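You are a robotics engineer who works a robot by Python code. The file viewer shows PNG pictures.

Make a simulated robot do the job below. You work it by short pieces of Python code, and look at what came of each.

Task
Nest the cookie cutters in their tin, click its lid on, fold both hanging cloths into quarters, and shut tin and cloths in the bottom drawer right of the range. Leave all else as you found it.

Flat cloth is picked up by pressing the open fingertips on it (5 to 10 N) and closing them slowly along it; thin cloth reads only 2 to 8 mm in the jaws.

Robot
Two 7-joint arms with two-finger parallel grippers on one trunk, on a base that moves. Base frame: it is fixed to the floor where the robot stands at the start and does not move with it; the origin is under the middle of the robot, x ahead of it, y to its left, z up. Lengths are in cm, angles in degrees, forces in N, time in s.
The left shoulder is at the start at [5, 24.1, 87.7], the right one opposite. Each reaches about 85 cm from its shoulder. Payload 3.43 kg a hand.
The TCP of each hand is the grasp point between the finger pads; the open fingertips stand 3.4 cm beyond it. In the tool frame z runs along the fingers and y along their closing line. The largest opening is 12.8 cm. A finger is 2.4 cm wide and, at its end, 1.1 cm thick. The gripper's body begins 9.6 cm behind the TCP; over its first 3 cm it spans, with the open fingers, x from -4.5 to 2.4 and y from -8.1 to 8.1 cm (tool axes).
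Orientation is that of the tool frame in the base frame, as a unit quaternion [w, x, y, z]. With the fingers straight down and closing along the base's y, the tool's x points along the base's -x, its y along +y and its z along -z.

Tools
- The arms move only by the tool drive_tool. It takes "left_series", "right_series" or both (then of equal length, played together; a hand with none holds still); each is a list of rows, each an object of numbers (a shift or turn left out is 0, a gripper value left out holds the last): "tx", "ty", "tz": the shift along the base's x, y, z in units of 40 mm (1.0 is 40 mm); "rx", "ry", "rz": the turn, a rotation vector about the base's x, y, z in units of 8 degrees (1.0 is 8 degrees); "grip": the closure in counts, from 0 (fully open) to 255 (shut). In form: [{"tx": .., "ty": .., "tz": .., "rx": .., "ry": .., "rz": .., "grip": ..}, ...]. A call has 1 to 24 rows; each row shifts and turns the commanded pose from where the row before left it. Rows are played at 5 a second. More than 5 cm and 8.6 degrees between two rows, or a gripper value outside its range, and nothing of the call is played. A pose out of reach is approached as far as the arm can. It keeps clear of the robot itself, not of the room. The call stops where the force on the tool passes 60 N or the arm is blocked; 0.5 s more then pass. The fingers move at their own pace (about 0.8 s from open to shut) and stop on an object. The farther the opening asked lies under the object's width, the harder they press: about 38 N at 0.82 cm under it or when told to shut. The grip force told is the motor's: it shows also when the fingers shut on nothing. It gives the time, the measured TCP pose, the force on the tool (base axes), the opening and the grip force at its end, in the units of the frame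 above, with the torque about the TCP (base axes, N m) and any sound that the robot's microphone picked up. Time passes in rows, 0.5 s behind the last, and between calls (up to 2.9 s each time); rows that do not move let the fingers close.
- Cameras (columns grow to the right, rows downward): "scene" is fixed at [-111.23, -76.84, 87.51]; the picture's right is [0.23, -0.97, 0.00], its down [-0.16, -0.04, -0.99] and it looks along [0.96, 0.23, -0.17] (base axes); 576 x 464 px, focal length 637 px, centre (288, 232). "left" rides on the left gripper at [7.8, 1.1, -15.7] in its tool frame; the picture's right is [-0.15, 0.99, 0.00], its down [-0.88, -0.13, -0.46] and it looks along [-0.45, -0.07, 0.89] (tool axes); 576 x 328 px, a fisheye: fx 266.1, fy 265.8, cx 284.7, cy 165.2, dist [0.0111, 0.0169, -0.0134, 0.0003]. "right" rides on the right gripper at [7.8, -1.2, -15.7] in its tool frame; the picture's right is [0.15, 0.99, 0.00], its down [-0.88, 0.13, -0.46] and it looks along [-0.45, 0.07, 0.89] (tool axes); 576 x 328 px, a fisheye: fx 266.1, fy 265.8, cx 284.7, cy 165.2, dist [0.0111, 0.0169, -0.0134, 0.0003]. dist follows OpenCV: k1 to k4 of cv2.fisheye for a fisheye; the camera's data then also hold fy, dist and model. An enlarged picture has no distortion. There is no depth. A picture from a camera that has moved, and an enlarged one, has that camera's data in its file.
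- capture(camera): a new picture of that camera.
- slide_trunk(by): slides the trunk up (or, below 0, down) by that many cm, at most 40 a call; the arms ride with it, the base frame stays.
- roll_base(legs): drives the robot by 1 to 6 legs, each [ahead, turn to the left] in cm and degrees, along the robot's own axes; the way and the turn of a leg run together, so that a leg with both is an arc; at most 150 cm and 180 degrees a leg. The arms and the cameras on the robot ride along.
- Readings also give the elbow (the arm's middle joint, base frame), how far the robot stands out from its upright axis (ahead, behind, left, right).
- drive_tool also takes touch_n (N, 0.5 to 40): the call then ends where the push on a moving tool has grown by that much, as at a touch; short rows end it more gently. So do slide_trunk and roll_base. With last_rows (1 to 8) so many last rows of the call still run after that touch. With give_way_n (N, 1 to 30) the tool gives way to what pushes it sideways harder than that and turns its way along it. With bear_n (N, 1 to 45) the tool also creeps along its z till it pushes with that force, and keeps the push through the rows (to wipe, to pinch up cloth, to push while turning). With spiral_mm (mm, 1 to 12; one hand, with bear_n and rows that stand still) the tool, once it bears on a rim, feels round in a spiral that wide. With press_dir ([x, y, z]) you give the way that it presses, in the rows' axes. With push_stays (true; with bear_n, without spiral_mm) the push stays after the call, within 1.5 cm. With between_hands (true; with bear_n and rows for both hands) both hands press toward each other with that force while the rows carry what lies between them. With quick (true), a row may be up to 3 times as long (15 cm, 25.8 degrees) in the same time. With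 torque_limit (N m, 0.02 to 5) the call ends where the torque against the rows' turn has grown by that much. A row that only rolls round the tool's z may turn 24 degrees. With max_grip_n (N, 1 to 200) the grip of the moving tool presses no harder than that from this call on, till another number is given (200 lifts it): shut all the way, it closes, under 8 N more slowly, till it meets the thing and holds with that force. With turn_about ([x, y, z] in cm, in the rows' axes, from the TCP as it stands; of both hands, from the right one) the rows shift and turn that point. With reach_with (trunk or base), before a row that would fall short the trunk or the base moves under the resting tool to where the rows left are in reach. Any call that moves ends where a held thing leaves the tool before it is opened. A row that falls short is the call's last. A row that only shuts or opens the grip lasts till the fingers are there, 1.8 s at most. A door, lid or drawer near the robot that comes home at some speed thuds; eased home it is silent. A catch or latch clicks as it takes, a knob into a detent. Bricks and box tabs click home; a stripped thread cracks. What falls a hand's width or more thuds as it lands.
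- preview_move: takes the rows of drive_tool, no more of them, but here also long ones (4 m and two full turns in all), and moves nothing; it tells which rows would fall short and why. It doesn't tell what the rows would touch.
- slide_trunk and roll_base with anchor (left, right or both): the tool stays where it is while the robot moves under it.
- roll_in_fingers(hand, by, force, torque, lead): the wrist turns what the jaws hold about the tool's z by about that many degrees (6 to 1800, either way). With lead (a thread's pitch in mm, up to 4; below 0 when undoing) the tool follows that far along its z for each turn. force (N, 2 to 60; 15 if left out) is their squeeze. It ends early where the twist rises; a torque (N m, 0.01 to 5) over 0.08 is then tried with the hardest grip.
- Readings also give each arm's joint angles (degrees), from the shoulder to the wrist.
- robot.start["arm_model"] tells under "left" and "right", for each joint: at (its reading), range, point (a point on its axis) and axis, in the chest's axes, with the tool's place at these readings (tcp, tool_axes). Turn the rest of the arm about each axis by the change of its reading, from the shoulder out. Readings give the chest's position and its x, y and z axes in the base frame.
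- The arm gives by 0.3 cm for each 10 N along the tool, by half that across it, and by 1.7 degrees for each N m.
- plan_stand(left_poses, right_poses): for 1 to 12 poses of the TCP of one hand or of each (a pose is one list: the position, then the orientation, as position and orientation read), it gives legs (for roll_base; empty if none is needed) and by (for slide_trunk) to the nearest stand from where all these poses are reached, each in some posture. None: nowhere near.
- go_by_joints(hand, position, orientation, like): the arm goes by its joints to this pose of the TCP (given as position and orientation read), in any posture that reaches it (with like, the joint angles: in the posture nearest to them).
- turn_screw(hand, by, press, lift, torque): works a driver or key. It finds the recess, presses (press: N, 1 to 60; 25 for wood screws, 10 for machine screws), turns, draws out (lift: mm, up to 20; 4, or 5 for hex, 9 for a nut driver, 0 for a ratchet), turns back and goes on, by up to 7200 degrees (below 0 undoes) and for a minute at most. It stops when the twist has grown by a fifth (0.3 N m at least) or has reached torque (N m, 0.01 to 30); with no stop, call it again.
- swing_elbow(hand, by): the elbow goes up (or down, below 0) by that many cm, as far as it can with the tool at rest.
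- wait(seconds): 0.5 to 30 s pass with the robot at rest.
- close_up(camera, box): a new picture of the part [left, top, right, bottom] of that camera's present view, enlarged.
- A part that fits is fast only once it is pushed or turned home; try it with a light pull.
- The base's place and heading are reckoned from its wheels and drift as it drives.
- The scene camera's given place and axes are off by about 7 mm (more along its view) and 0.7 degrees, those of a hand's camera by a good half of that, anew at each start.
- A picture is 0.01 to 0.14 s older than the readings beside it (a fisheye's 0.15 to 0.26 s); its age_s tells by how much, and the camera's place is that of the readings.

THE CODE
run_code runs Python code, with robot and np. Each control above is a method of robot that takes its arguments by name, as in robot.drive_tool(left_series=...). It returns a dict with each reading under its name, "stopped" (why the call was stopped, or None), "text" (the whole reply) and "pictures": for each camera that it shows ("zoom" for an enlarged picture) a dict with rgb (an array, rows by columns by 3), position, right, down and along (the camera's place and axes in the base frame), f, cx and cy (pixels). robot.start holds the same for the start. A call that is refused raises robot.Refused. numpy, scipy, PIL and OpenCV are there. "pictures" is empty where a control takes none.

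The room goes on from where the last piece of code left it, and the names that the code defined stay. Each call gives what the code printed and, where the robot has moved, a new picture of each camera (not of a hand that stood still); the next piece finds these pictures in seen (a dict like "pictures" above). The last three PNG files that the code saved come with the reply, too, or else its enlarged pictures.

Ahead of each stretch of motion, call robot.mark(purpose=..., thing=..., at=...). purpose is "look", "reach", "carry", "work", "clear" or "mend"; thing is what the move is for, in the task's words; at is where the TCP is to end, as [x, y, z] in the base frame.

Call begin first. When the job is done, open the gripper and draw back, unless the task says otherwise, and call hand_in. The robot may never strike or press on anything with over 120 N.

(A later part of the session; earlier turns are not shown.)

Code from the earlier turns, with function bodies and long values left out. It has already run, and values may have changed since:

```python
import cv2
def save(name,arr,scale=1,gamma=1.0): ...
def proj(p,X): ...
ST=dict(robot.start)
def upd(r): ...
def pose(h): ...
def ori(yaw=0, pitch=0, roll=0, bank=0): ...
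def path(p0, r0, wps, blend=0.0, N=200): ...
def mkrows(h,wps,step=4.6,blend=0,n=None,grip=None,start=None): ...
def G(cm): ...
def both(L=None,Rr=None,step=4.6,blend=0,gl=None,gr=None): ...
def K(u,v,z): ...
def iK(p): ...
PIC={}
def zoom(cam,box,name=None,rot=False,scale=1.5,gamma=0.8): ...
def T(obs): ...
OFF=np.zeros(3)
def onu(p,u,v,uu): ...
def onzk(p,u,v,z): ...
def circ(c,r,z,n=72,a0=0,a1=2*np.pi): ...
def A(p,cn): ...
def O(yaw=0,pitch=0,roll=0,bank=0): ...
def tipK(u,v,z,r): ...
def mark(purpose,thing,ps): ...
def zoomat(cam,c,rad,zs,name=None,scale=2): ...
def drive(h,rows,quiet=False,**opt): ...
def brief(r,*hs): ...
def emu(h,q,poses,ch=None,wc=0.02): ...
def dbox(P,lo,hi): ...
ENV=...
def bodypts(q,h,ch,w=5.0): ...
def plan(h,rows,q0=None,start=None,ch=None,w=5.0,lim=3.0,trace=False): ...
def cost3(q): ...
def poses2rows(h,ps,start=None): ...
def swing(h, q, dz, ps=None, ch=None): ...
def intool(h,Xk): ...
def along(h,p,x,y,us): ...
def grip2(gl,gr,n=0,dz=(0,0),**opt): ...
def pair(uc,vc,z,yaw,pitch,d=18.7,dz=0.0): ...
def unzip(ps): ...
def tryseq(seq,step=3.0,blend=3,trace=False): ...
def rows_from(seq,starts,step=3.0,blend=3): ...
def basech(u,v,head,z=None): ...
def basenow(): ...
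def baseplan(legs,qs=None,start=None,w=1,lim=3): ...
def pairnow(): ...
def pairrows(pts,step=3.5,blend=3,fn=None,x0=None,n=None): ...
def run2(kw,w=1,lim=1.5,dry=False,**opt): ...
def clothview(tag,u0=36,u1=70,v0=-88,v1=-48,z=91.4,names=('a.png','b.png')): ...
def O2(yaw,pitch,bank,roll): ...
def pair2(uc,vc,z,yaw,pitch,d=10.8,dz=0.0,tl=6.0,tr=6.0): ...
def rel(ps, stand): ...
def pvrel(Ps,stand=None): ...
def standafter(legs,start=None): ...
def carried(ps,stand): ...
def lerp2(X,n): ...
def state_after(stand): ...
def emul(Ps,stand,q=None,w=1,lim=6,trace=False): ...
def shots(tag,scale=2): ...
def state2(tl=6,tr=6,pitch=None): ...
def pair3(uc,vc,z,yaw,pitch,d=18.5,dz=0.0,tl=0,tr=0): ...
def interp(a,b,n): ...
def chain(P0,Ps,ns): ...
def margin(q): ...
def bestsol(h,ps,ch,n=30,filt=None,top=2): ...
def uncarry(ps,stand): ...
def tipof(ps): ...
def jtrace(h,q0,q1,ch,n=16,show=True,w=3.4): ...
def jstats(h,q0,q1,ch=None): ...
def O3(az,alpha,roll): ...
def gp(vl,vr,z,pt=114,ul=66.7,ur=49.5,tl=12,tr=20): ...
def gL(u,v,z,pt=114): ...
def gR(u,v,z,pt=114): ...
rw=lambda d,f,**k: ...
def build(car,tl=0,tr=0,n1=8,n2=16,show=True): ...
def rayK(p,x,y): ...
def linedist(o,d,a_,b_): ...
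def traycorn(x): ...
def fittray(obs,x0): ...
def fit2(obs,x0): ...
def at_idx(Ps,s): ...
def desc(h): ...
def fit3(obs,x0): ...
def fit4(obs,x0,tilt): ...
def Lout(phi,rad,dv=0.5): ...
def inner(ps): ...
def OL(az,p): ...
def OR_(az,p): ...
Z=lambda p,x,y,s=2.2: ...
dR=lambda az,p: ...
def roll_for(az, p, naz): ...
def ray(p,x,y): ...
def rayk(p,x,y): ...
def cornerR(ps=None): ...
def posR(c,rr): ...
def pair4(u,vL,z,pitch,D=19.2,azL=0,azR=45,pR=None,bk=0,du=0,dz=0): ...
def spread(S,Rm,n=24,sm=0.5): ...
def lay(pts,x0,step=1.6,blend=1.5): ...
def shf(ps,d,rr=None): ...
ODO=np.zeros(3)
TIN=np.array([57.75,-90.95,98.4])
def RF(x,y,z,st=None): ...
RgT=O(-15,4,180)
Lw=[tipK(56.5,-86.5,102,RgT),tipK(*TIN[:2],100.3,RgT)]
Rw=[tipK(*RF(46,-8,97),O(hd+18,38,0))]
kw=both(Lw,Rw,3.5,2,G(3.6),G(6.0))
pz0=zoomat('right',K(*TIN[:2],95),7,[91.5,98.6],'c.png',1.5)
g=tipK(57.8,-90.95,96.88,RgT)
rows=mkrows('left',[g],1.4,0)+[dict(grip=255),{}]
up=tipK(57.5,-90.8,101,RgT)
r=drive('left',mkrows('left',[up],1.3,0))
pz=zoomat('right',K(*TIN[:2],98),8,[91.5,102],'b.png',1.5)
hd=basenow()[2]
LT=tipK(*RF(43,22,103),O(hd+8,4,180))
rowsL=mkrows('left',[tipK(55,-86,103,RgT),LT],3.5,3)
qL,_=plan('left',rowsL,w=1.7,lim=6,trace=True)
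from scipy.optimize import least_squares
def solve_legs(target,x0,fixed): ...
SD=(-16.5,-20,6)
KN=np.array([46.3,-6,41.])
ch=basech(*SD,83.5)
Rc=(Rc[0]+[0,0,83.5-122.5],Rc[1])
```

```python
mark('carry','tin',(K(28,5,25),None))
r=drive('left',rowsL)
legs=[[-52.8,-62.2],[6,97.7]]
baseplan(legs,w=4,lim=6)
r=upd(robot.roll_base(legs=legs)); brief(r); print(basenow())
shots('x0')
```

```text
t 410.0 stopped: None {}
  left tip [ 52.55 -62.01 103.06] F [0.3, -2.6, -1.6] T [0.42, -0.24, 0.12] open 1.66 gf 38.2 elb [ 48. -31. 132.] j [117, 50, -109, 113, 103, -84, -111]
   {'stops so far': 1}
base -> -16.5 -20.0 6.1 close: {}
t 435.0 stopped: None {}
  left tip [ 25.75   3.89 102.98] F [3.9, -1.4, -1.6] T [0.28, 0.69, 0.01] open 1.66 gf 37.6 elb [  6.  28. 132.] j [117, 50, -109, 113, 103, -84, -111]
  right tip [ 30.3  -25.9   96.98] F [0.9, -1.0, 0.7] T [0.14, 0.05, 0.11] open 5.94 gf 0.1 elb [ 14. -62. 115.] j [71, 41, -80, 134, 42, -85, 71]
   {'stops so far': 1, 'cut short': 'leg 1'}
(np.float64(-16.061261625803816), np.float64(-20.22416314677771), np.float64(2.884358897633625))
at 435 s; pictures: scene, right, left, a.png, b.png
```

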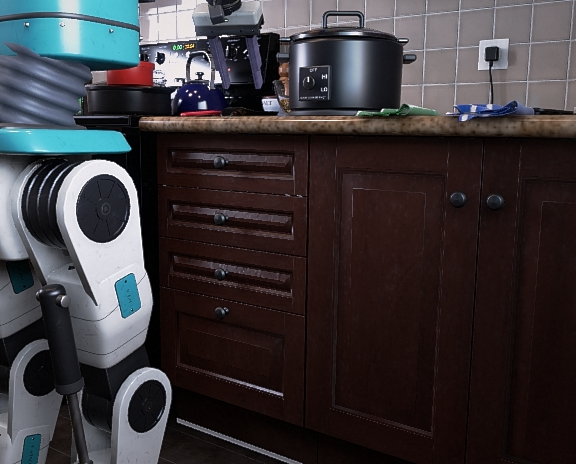

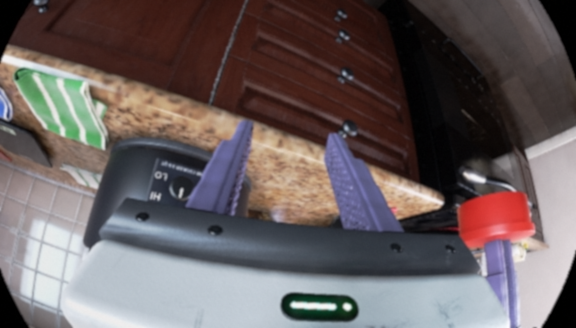

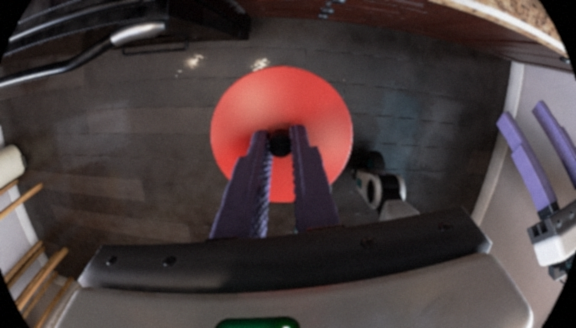

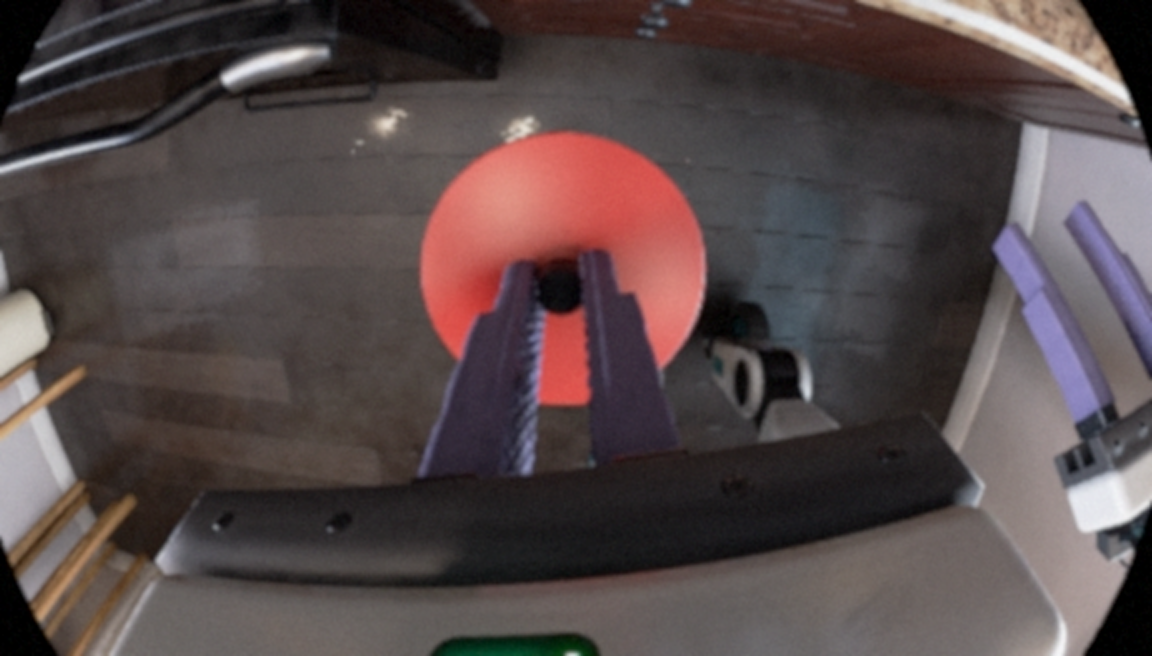

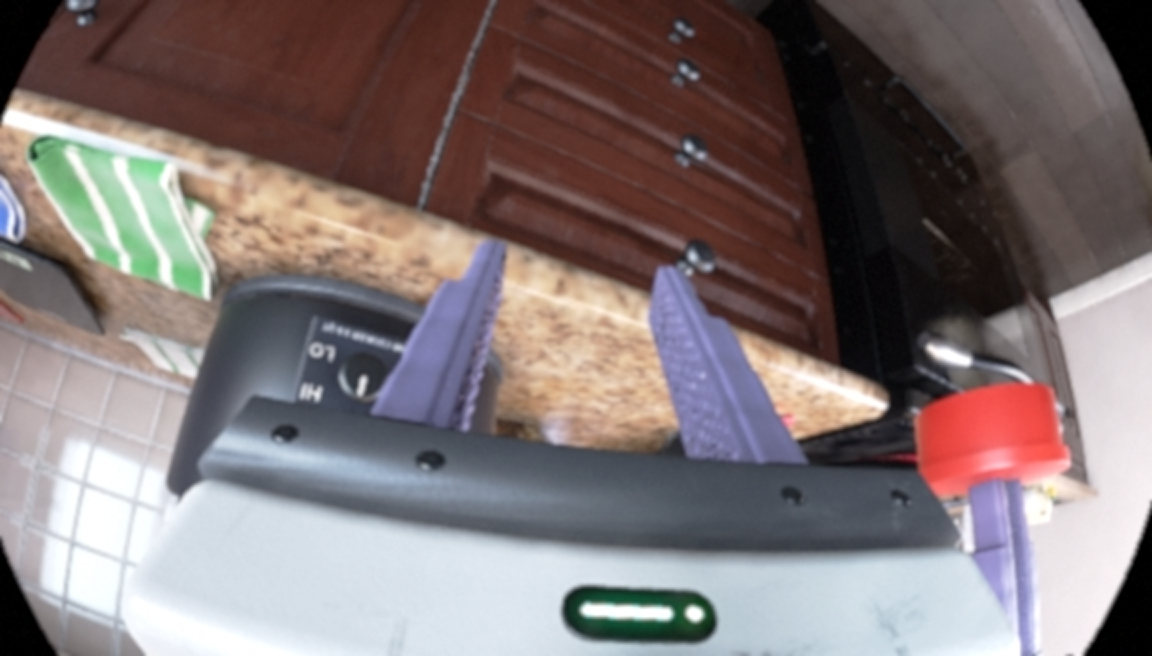

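```python
print(r['text'][:900])
pz=zoom('right',[300,0,390,80],'b.png',False,1.6,0.6); PIC['x0R']=pz
pzl=zoom('left',[290,0,370,50],'a.png',False,1.6,0.6); PIC['x0L']=pzl
s=zoom('scene',[150,250,320,440],'c.png',False,1.8,0.55); PIC['x0S']=s
```

```text
clock: 435.0
left_position: [25.24, -5.38, 106.37]
left_orientation: [0.003, 0.996, -0.08, 0.035]
left_ft_force: [3.9, -1.4, -1.6]
left_ft_torque: [0.28, 0.69, 0.01]
left_opening: 1.66
left_grip_force: 37.6
left_joint angles: [117.1, 49.9, -108.7, 113.1, 102.9, -84.3, -111.4]
left_elbow: [15.2, 23.7, 131.6]
right_position: [17.15, -34.92, 99.66]
right_orientation: [0.326, -0.005, 0.945, 0.001]
right_ft_force: [0.9, -1.0, 0.7]
right_ft_torque: [0.14, 0.05, 0.11]
right_opening: 5.94
right_grip_force: 0.1
right_joint angles: [71.0, 41.0, -80.3, 133.5, 41.5, -85.3, 71.2]
right_elbow: [-8.2, -62.9, 114.7]
trunk travel left (down, up): [-39.5, 0.6]
robot x, y, heading: [-22.2, -13.53, -17.6]
stands out: [52.0, 28.0, 53.0, 49.0]
chest position: [-22.15, -13.28, 122.4]
chest axes: [[0.9526, -0.3043, -0.0004], [0.3043, 0.9526, -0.0001], [0.0005, 0.0, 1.0]]
stops so far: 1
cut short: leg 1
at 435 s; pictures: b.png, a.png, c.png
```

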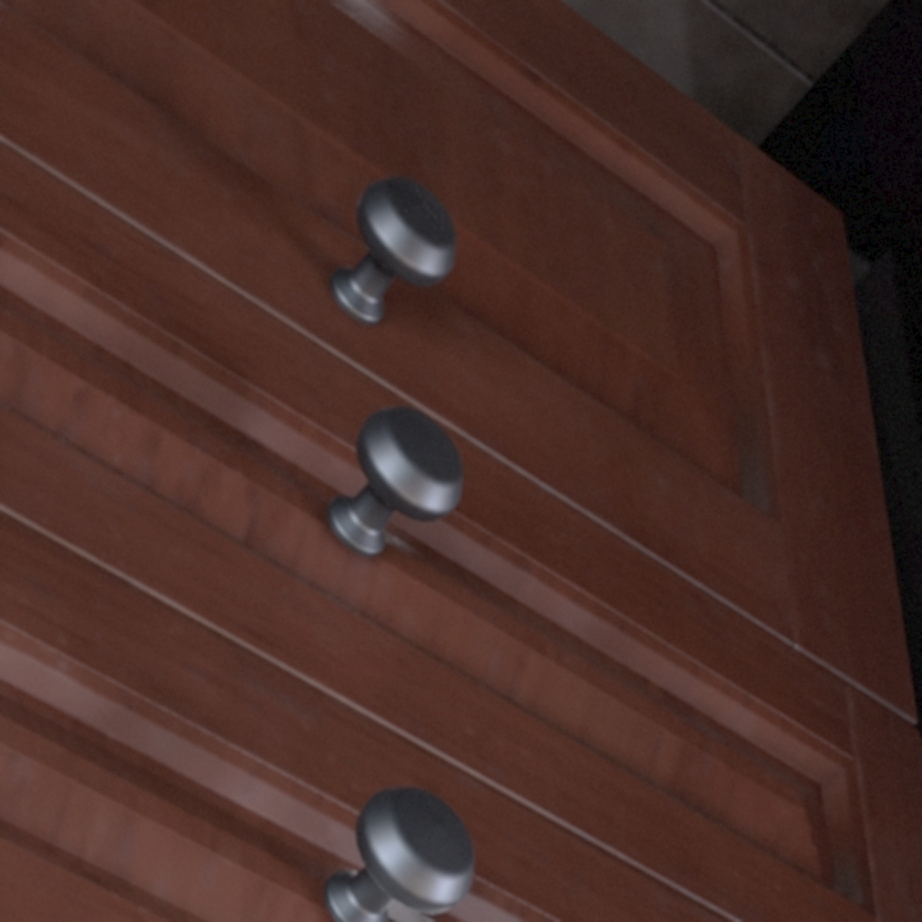

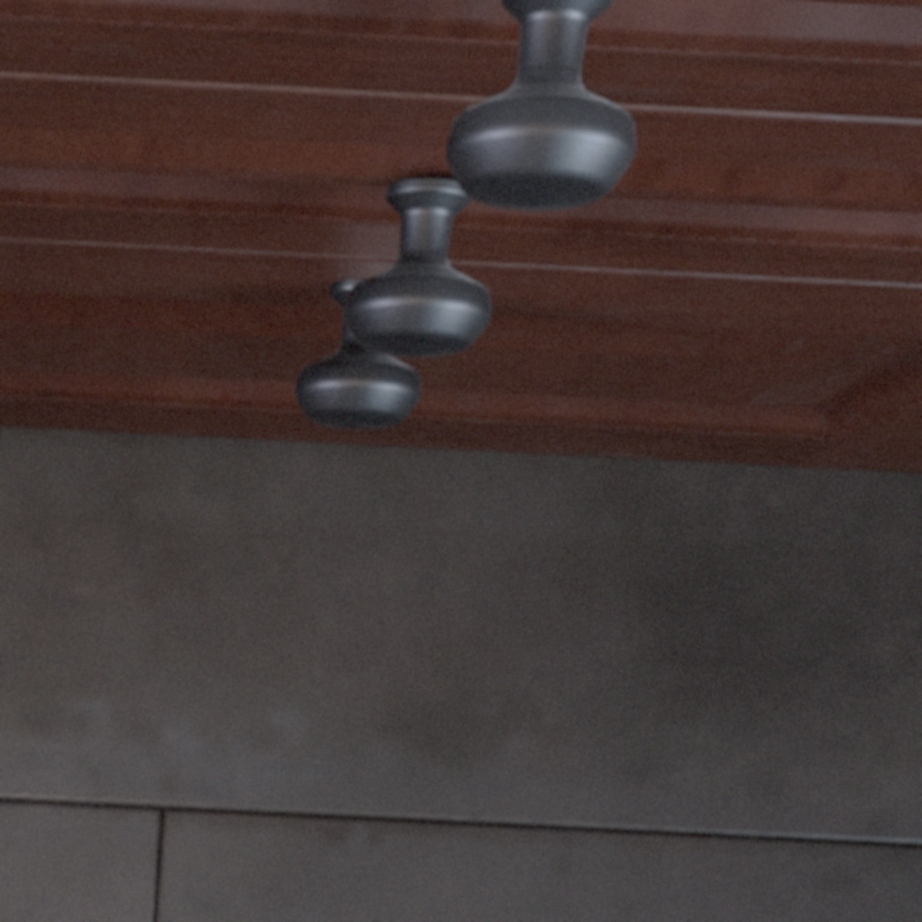

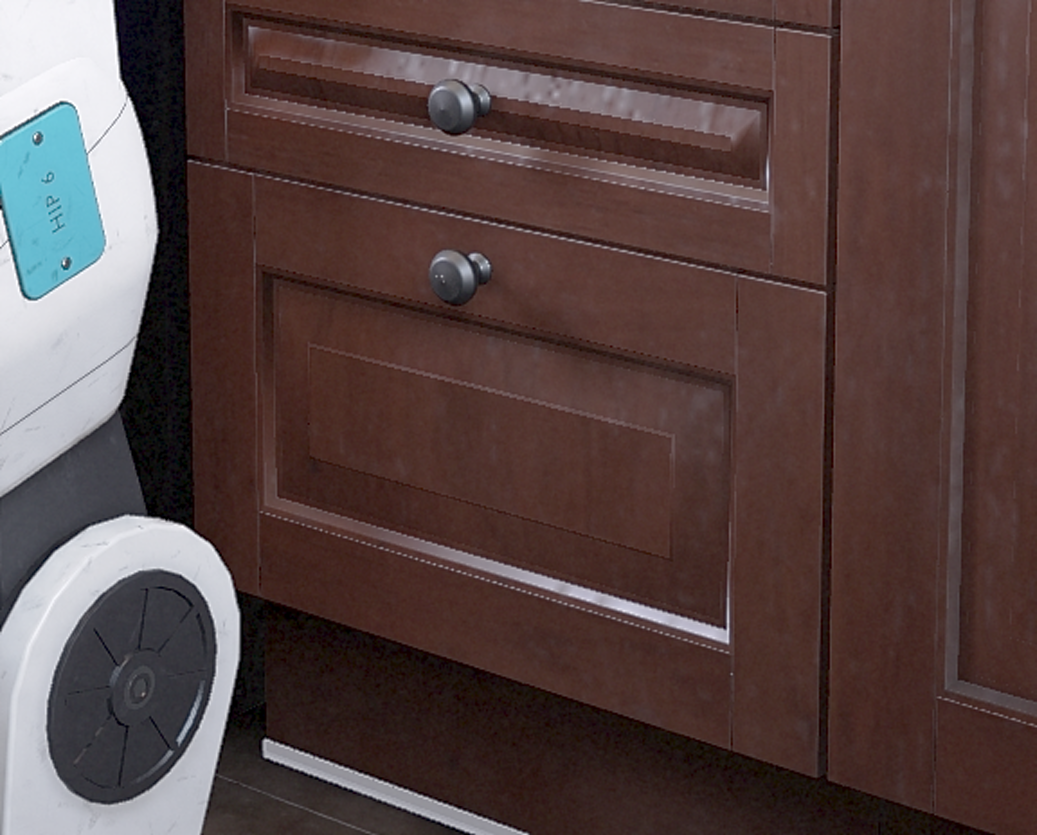

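```python
zl=A(PIC['x0L'],'L'); zr=A(PIC['x0R'],'R'); s=PIC['x0S']
for nm,a,b in(('knob4',(358,390),(406,231)),('knob3',(420,313),(410,463)),('knob2',(542,148),(416,851)),('base3',(428,193),(358,527))):
    print(nm,*[np.round(x,2) for x in T([Z(zl,*a,1.6),Z(zr,*b,1.6)])])
uF=48.6
for nm,px in(('BLcorner',(843,212)),('TLcorner',(917,720)),('top',(0,137))): print(nm,np.round(onu(zr,px[0]/1.6,px[1]/1.6,uF),1))
for nm,px in(('TL',(188,160)),('TR',(826,292)),('BR',(820,778)),('knobbase',(478,268))): print(nm,np.round(onu(s,px[0]/1.8,px[1]/1.8,uF),1))
for nm,px in(('top0',(0,238)),('top1',(920,285)),('bot0',(0,428)),('bot1',(920,472))): print(nm,np.round(onzk(zl,px[0]/1.6,px[1]/1.6,44.5 if 'top' in nm else 16),1))
print('head dia',np.linalg.norm(onzk(zl,296/1.6,388/1.6,41)-onzk(zl,421/1.6,392/1.6,41)))
```

```text
knob4 [45.67 -6.36 40.04] [0.19 0.19]
knob3 [45.55 -6.38 50.63] [0.17 0.17]
knob2 [45.51 -6.32 65.19] [0.16 0.16]
base3 [47.93 -6.29 50.56] [0.16 0.16]
BLcorner [48.6 18.6 13.8]
TLcorner [48.6 18.7 42.5]
top [ 48.6 -18.8  42.4]
TL [48.6 17.5 41.9]
TR [ 48.6 -31.4  41.5]
BR [ 48.6 -31.2  12.8]
knobbase [48.6 -6.6 38.7]
top0 [47.7  3.8 44.5]
top1 [ 47.7 -19.8  44.5]
bot0 [47.7  3.5 16. ]
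bot1 [ 47.8 -29.5  16. ]
head dia 3.403273942099743
at 435 s; pictures: none, as the robot has not moved
```

```python
KN=np.array([45.6,-6.35,40.05])
def knobpose(du,pitch,bk=25,back=0.0):
    rr=O(0,pitch,0,bk); return (K(KN[0]+du,KN[1],KN[2])-rr.apply([0,0,2.3+back]),rr)
ENV['cabinet']=lambda P:np.minimum(dbox(P,(48,-124,0),(110,20,87)),dbox(P,(44.8,-8.1,48.8),(48,-4.6,82)))
ENV.pop('tin',None)
mark('reach','bottom drawer',knobpose(0,45))
r=upd(robot.slide_trunk(by=-38)); brief(r); print(r['stands out'],r['chest position'])
pre=knobpose(0,45,25,5.5)
rows=mkrows('right',[tipK(34,-13,49,O(6,43,0,17)),pre],3.6,4)
q,_=plan('right',rows,w=6,lim=3); tx=robot.preview_move(right_series=rows)['text']; print(tx[:200])
print(robot.preview_move(right_series=poses2rows('right',[pre,knobpose(0,45),knobpose(-8,35),knobpose(-16,24),knobpose(-24,13),knobpose(-30,5),knobpose(-35,0)]))['text'][:400])
if 'every row' in tx:
    r=drive('right',rows)
    pz=zoomat('right',K(*KN),4,[37,43],'b.png',1.6); PIC['x1R']=pz
```

```text
t 440.2 stopped: None {}
  left tip [25.72  3.85 65.06] F [1.0, 0.5, -3.6] T [-0.1, 0.11, 0.09] open 1.66 gf 38.4 elb [ 6. 28. 94.] j [117, 50, -108, 113, 103, -84, -111]
  right tip [ 30.26 -25.88  59.09] F [1.1, -0.5, 0.5] T [-0.01, 0.08, 0.24] open 5.94 gf 0.1 elb [ 14. -62.  77.] j [71, 41, -80, 134, 42, -85, 71]
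   {'stops so far': 1}
[52.0, 28.0, 53.0, 49.0] [-22.19, -13.27, 84.47]
right 10 rows; max err 0.0 0.0 end q [ 51.   6. -84.  78.   5. -57. 102.] elbow [ 14. -44.  65.]
   right close: {}
every row is in reach
right hand would fall short: row 7 (row 7: the arm would meet the robot's body; short by 1.2 cm and 1.0 degrees; no clear posture reaches the last pose from here; it does with the base -10.0 cm ahead and 0.0 to the left; with reach_with the robot looks for a place from which the rows are in reach)
t 443.3 stopped: None {}
  right tip [42.62 -7.78 42.76] F [-0.3, -0.7, 0.5] T [0.07, 0.03, 0.06] open 5.94 gf 0.1 elb [ 14. -44.  65.] j [50, 6, -84, 77, 5, -57, 102]
   {'stops so far': 1}
at 443 s; pictures: scene, right, left, b.png
```

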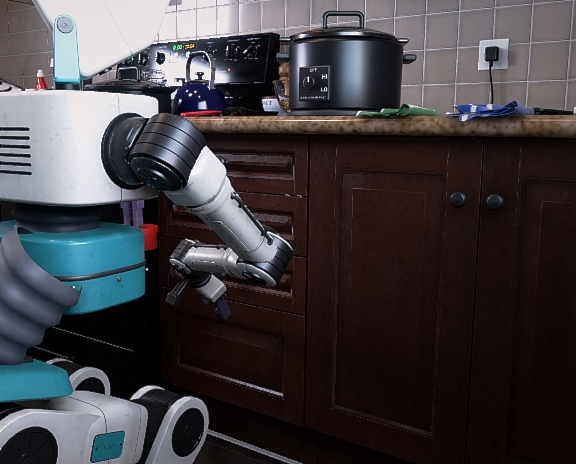

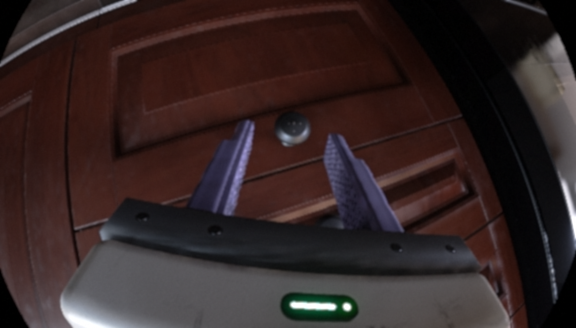

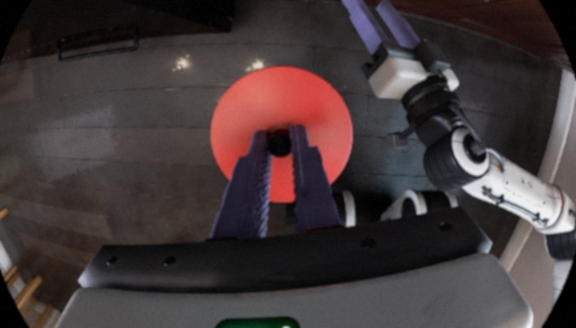

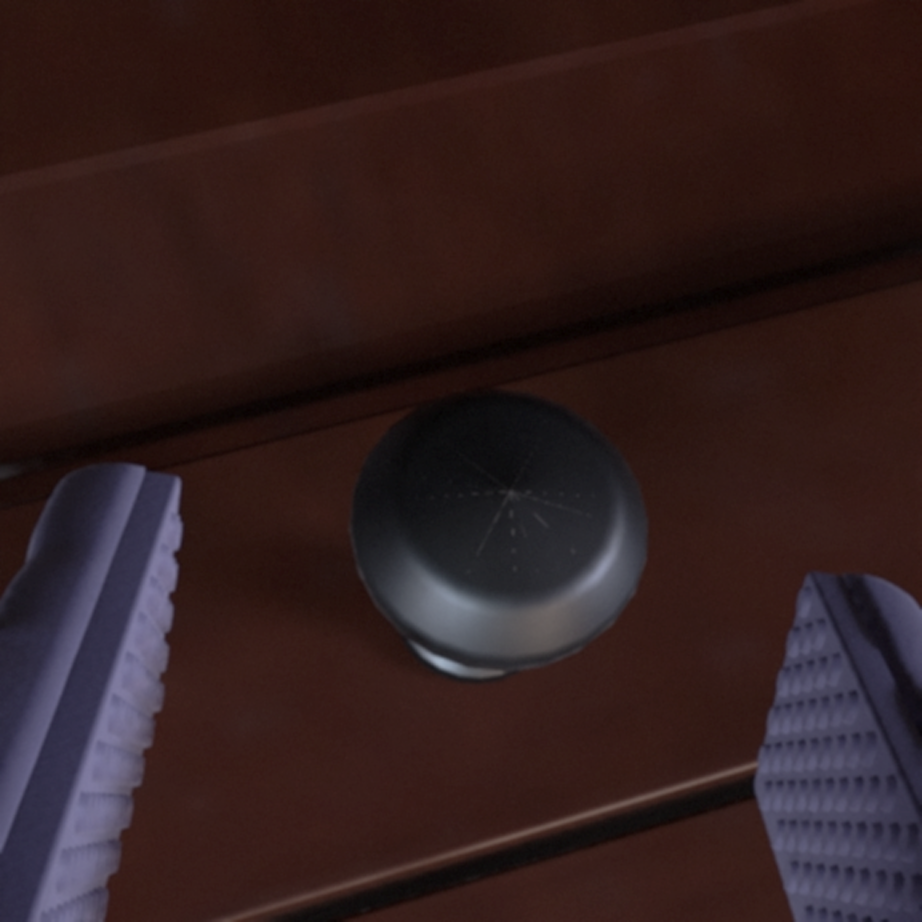

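```python
import inspect
shots('y0')
p=robot.capture(camera='scene')['pictures']['scene']; save('c.png',p['rgb'],2,0.85)
print(desc('left'),desc('right')); print(ENV.keys()); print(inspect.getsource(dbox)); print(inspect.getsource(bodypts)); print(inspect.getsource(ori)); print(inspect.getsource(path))
print({k:v for k,v in ST.items() if k!='arm_model'})
```

```text
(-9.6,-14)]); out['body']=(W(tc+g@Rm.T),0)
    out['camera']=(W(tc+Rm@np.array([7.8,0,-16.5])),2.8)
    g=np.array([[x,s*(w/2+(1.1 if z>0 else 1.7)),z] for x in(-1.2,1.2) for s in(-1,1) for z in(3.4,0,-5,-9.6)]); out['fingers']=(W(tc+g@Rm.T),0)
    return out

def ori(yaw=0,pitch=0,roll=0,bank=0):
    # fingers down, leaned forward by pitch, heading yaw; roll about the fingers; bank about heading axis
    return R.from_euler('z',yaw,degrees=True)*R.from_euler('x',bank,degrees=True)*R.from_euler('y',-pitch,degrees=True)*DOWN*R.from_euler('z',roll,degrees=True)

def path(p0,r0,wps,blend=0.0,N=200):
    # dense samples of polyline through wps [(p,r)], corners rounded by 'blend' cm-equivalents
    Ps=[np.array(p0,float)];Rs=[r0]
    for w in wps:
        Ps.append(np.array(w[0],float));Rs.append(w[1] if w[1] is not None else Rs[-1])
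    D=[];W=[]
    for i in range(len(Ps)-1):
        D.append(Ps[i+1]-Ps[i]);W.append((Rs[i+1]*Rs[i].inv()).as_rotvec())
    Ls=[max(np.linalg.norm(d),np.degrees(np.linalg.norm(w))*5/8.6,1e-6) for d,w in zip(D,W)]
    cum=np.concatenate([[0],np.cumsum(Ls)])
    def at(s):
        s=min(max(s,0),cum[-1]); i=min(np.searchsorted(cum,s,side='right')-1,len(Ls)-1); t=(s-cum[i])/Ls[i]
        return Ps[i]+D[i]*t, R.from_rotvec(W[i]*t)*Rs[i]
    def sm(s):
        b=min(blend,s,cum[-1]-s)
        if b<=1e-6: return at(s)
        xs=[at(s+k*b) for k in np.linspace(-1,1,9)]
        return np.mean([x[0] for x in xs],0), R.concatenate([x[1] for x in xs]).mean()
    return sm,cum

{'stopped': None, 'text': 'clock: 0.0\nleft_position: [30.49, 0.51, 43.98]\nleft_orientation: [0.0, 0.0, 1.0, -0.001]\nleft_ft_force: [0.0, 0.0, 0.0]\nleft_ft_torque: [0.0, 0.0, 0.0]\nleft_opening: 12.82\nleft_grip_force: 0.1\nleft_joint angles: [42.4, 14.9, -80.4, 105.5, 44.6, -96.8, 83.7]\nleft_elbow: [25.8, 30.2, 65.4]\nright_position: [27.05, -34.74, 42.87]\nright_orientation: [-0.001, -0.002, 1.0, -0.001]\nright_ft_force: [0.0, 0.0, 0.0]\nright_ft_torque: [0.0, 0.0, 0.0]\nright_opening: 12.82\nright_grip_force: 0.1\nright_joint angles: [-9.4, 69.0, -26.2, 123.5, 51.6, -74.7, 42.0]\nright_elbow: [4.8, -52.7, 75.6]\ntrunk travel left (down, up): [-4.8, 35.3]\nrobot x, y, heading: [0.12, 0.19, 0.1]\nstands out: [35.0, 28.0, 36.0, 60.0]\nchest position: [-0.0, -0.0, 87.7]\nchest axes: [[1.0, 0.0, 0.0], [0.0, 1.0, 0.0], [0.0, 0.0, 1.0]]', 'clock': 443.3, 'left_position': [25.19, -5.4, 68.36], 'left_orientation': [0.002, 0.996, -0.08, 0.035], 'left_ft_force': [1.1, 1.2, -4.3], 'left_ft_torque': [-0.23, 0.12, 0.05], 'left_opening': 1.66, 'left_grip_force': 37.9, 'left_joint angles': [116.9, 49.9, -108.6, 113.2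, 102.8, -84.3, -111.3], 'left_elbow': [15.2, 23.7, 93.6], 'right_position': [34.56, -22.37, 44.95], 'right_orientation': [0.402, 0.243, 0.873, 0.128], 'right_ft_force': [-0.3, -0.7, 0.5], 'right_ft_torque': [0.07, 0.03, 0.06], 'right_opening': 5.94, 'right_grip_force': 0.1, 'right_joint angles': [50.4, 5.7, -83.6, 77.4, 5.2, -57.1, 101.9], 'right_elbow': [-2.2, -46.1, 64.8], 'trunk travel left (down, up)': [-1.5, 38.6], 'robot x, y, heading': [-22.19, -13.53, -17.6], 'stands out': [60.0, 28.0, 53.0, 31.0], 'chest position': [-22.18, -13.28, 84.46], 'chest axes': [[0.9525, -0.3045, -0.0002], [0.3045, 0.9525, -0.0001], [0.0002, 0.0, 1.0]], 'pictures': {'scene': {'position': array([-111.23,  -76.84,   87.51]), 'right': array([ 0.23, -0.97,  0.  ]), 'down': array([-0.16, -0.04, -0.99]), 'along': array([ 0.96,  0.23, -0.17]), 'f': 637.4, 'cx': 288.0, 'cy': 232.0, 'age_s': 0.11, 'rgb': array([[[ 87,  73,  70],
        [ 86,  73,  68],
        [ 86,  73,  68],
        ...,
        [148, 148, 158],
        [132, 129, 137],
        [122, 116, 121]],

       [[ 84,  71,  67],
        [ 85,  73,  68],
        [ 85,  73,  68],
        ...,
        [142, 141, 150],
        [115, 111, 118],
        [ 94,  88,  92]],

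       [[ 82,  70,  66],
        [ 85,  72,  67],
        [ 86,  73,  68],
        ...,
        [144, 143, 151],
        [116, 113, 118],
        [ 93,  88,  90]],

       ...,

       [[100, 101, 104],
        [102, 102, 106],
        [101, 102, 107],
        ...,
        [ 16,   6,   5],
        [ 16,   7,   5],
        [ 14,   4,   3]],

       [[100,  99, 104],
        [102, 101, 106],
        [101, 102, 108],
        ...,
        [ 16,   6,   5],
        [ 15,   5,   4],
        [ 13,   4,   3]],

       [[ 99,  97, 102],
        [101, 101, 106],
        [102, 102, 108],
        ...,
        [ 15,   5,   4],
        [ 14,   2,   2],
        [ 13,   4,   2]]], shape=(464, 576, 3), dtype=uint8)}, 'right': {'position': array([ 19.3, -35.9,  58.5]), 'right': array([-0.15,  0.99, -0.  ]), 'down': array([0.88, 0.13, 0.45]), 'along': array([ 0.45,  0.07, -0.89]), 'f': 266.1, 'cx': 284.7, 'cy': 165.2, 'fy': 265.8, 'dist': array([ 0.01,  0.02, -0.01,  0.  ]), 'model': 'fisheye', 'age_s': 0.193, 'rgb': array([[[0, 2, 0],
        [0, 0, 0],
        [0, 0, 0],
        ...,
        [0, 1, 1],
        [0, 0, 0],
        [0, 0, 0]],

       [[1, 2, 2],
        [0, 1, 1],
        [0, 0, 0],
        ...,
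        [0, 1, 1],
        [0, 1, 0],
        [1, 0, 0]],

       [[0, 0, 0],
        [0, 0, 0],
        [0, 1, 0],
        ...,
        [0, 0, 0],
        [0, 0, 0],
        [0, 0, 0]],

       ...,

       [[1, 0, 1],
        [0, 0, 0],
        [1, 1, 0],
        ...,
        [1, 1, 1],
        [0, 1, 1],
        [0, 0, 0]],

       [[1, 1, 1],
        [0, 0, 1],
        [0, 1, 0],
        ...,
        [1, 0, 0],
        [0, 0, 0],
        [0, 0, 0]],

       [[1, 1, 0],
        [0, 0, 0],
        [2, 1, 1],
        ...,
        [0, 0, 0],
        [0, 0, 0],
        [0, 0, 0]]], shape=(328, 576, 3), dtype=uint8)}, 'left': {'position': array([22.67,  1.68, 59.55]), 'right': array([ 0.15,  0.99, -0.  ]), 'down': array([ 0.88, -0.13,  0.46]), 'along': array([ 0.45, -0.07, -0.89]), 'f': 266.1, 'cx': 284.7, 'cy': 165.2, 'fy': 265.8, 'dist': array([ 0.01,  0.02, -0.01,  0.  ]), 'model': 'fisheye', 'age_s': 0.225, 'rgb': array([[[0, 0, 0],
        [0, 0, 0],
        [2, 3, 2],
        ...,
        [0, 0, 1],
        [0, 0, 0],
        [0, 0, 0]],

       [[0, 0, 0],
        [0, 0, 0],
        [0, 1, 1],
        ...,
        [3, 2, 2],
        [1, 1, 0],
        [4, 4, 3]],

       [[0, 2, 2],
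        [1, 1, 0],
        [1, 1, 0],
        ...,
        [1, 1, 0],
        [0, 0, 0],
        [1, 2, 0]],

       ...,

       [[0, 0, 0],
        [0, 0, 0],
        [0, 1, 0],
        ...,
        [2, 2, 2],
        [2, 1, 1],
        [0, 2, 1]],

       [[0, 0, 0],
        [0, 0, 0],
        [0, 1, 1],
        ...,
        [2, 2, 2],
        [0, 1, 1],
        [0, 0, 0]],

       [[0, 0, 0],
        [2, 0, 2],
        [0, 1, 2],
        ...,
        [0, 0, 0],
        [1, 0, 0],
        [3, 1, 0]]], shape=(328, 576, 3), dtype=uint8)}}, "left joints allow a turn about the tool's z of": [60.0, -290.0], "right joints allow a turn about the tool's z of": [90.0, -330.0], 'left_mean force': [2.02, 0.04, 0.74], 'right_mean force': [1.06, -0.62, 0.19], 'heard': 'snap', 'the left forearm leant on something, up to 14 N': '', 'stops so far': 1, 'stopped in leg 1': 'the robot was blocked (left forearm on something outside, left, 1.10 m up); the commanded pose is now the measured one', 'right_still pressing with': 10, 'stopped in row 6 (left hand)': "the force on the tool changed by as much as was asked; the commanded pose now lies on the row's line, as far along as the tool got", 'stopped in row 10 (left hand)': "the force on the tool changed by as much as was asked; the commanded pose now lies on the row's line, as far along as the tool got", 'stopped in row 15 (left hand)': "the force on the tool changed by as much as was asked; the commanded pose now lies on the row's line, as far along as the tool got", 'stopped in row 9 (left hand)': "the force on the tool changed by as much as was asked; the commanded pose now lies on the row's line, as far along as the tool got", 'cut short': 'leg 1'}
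at 443 s; pictures: a.png, b.png, c.png
```

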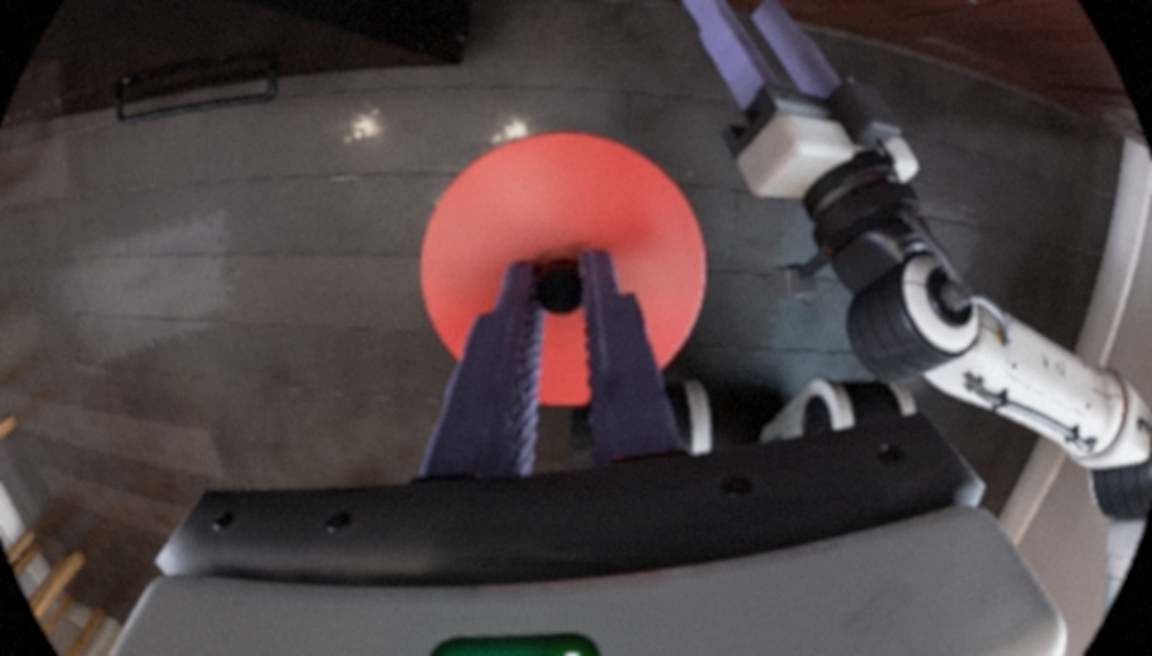

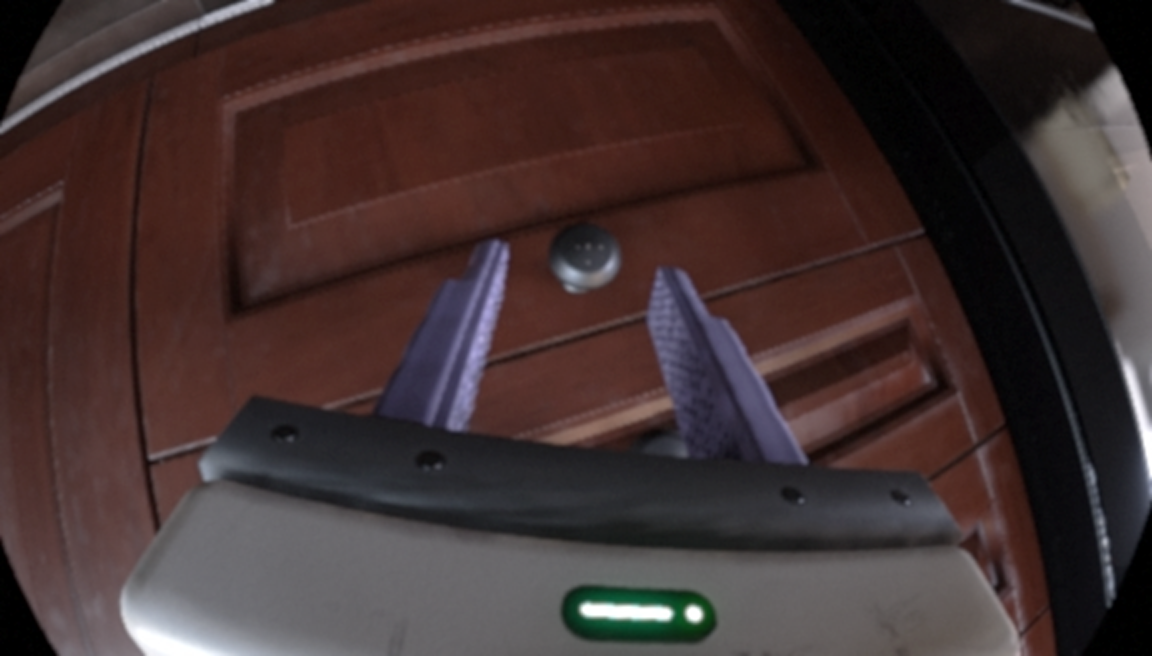

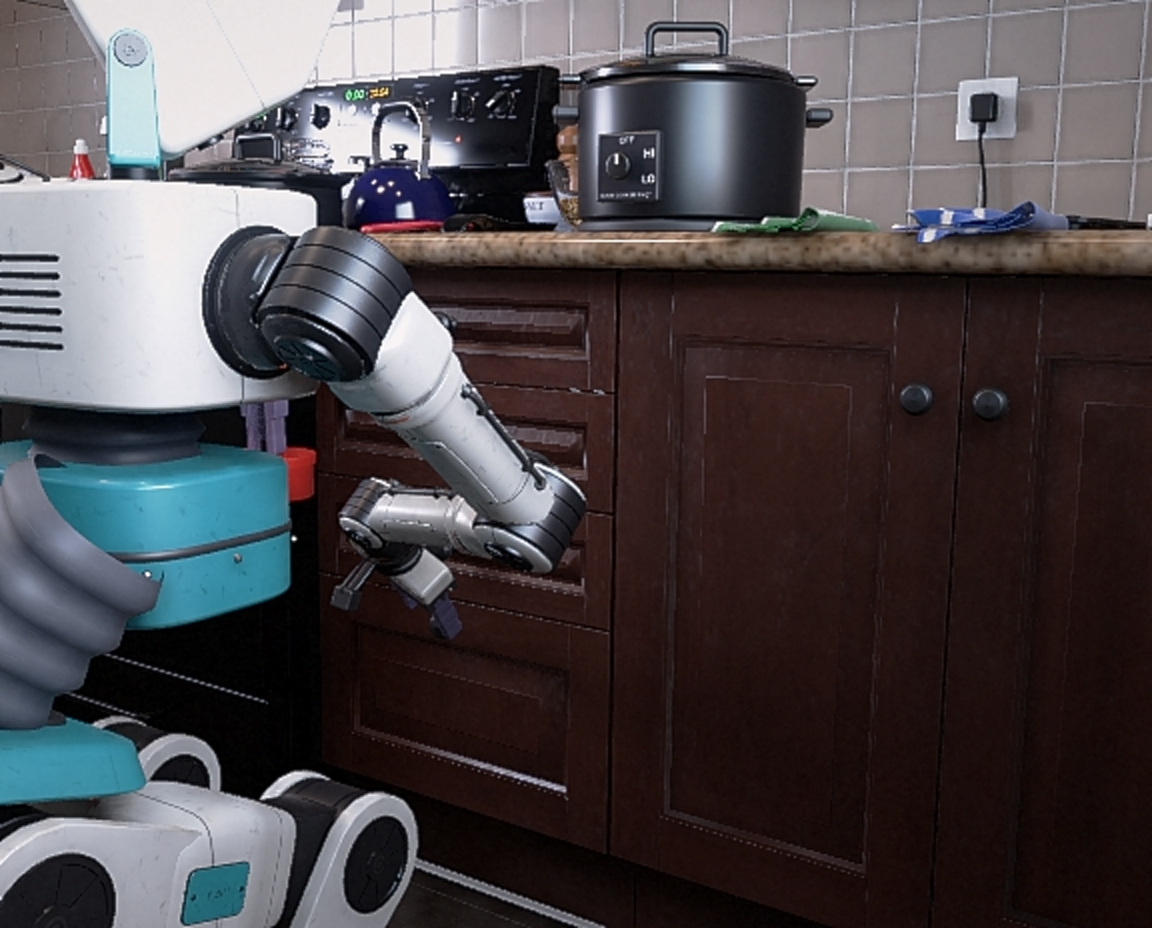

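```python
print(desc('left'),desc('right')); print(list(ENV.keys())); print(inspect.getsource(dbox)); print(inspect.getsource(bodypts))
p=zoomat('right',K(*KN),4,[KN[2]-4,KN[2]+4],'a.png',1.6); PIC['y0Rz']=p
print(p['rgb'].shape,p['f'],p['cx'],p['cy'])
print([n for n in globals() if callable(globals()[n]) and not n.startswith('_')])
print(OFF,ODO)
```

```text
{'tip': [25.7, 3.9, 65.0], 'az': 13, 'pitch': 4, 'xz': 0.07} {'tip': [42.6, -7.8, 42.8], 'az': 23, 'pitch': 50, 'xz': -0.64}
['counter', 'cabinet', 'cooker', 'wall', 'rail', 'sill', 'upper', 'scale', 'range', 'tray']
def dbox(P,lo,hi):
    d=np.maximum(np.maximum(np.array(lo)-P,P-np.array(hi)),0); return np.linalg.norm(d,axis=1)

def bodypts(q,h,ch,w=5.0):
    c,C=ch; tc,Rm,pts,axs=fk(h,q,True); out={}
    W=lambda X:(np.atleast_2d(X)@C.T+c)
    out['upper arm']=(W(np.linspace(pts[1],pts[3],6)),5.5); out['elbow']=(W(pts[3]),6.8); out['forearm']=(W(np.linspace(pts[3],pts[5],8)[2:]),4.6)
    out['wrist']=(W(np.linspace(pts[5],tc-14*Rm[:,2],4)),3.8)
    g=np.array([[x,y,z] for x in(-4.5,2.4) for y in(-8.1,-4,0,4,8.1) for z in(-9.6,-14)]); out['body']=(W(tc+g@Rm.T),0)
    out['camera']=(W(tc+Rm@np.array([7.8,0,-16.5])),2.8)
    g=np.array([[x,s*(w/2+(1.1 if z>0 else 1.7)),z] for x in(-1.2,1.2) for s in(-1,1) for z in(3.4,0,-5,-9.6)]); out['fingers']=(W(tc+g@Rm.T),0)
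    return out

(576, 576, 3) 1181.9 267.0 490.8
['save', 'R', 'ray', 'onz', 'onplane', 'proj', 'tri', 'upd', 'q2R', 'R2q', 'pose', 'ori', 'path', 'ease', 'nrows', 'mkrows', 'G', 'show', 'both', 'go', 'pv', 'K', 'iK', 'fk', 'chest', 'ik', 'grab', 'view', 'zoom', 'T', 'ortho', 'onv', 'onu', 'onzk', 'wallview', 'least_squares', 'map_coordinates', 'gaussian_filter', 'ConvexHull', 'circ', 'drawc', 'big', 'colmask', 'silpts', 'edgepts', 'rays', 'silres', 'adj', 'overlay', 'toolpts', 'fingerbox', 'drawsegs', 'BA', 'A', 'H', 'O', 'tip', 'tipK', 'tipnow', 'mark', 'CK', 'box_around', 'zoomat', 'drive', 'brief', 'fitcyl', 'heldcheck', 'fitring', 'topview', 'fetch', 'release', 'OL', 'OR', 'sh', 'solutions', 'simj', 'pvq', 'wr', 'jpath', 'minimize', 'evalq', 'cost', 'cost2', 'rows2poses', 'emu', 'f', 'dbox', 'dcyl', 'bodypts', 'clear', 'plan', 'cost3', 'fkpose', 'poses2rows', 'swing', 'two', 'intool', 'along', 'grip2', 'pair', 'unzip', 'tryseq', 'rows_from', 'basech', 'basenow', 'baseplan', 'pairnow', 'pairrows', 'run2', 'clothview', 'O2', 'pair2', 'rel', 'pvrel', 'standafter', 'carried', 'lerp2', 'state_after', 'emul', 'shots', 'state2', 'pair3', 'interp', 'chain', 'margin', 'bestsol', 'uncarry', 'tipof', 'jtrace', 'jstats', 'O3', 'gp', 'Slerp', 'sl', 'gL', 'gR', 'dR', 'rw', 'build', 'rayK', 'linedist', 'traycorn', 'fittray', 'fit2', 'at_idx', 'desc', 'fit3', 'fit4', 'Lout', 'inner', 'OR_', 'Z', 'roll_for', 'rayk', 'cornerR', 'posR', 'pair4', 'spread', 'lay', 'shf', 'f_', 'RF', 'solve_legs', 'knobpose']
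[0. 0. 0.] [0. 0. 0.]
at 443 s; pictures: a.png
```

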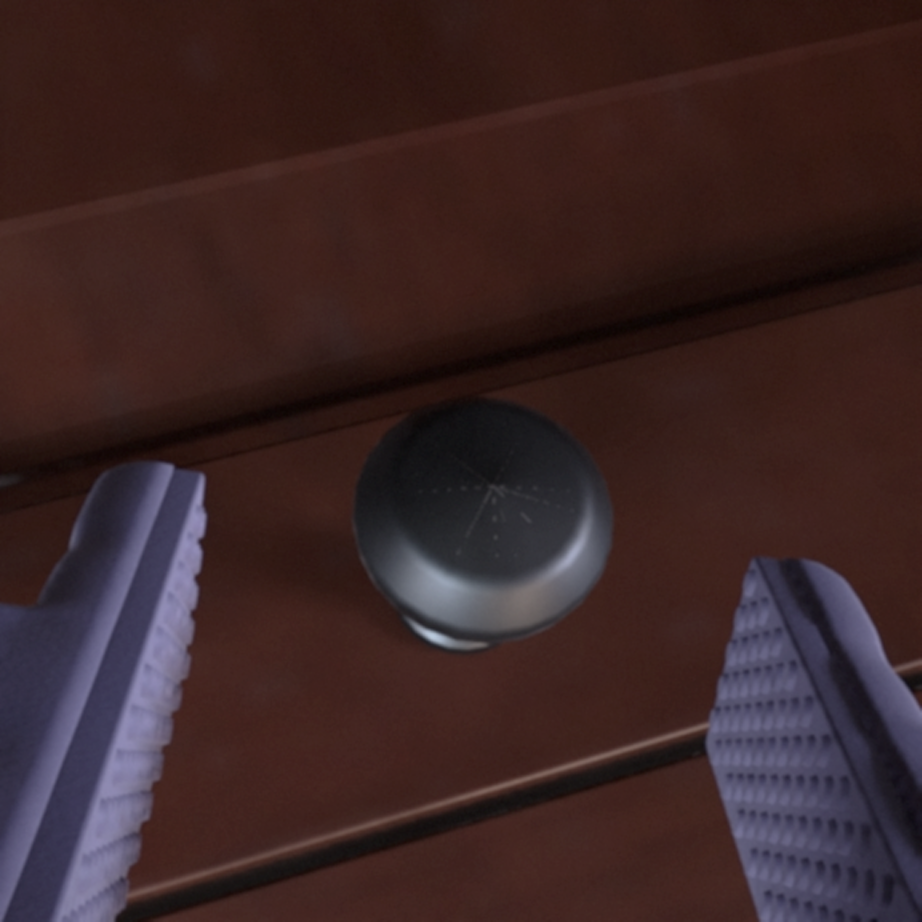

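```python
p=A(PIC['y0Rz'],'R')
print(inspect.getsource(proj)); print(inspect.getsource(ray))
for uu in (44.6,45.1,45.6,46.1):
    print(uu,'front centre',onu(p,496/1.6,489/1.6,uu).round(2),'widest',onu(p,354/1.6,515/1.6,uu).round(2),onu(p,613/1.6,525/1.6,uu).round(2),'mid',onu(p,483/1.6,520/1.6,uu).round(2))
print(iK(p['position']))
for d in (0,):
    ps=knobpose(0,45); print(tipof(ps), iK(ps[0]))
    # knob in tool frame at the grasp
    print(ps[1].inv().apply(K(*KN)-ps[0]))
```

```text
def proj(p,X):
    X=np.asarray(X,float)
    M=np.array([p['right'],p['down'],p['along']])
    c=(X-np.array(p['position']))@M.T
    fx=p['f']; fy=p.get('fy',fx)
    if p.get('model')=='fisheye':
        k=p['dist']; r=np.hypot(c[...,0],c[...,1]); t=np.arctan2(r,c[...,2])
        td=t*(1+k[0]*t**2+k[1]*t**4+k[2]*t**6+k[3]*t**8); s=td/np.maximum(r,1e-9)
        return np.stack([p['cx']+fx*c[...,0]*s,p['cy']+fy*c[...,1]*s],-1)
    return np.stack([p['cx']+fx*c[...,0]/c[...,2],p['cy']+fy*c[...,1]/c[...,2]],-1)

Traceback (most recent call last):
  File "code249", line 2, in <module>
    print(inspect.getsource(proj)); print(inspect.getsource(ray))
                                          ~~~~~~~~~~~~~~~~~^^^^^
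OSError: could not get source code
at 443 s; pictures: none, as the robot has not moved
```

```python
p=A(PIC['y0Rz'],'R')
for uu in (44.6,45.1,45.6,46.1):
    print(uu,'front centre',onu(p,496/1.6,489/1.6,uu).round(2),'widest',onu(p,354/1.6,515/1.6,uu).round(2),onu(p,613/1.6,525/1.6,uu).round(2),'mid',onu(p,483/1.6,520/1.6,uu).round(2))
print(iK(p['position']))
ps=knobpose(0,45); print(tipof(ps), iK(ps[0]))
print(ps[1].inv().apply(K(*KN)-ps[0]))
# panel top edge (gap) in the picture
for x,y in ((130,912),(400,830),(700,742),(920,678)): print(onu(p,x/1.6,y/1.6,48.0).round(2))
print('stem base', onu(p,452/1.6,612/1.6,48.0).round(2))
```

```text
44.6 front centre [44.6  -6.34 40.55] widest [44.6  -8.18 40.41] [44.6  -5.07 41.43] mid [44.6  -6.64 40.91]
45.1 front centre [45.1  -6.2  40.33] widest [45.1  -8.08 40.19] [45.1  -4.89 41.23] mid [45.1  -6.5  40.71]
45.6 front centre [45.6  -6.05 40.12] widest [45.6  -7.97 39.97] [45.6  -4.72 41.03] mid [45.6  -6.36 40.5 ]
46.1 front centre [46.1 -5.9 39.9] widest [46.1  -7.87 39.75] [46.1  -4.54 40.83] mid [46.1  -6.22 40.29]
[ 23.21 -12.63  49.88]
[46.38 -6.02 39.35] [43.97 -7.04 41.52]
[ 0.  -0.   2.3]
[ 48.   -12.12  43.65]
[48.   -8.31 43.6 ]
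[48.   -3.82 43.59]
[48.   -0.35 43.59]
stem base [48.   -6.59 40.74]
at 443 s; pictures: none, as the robot has not moved
```

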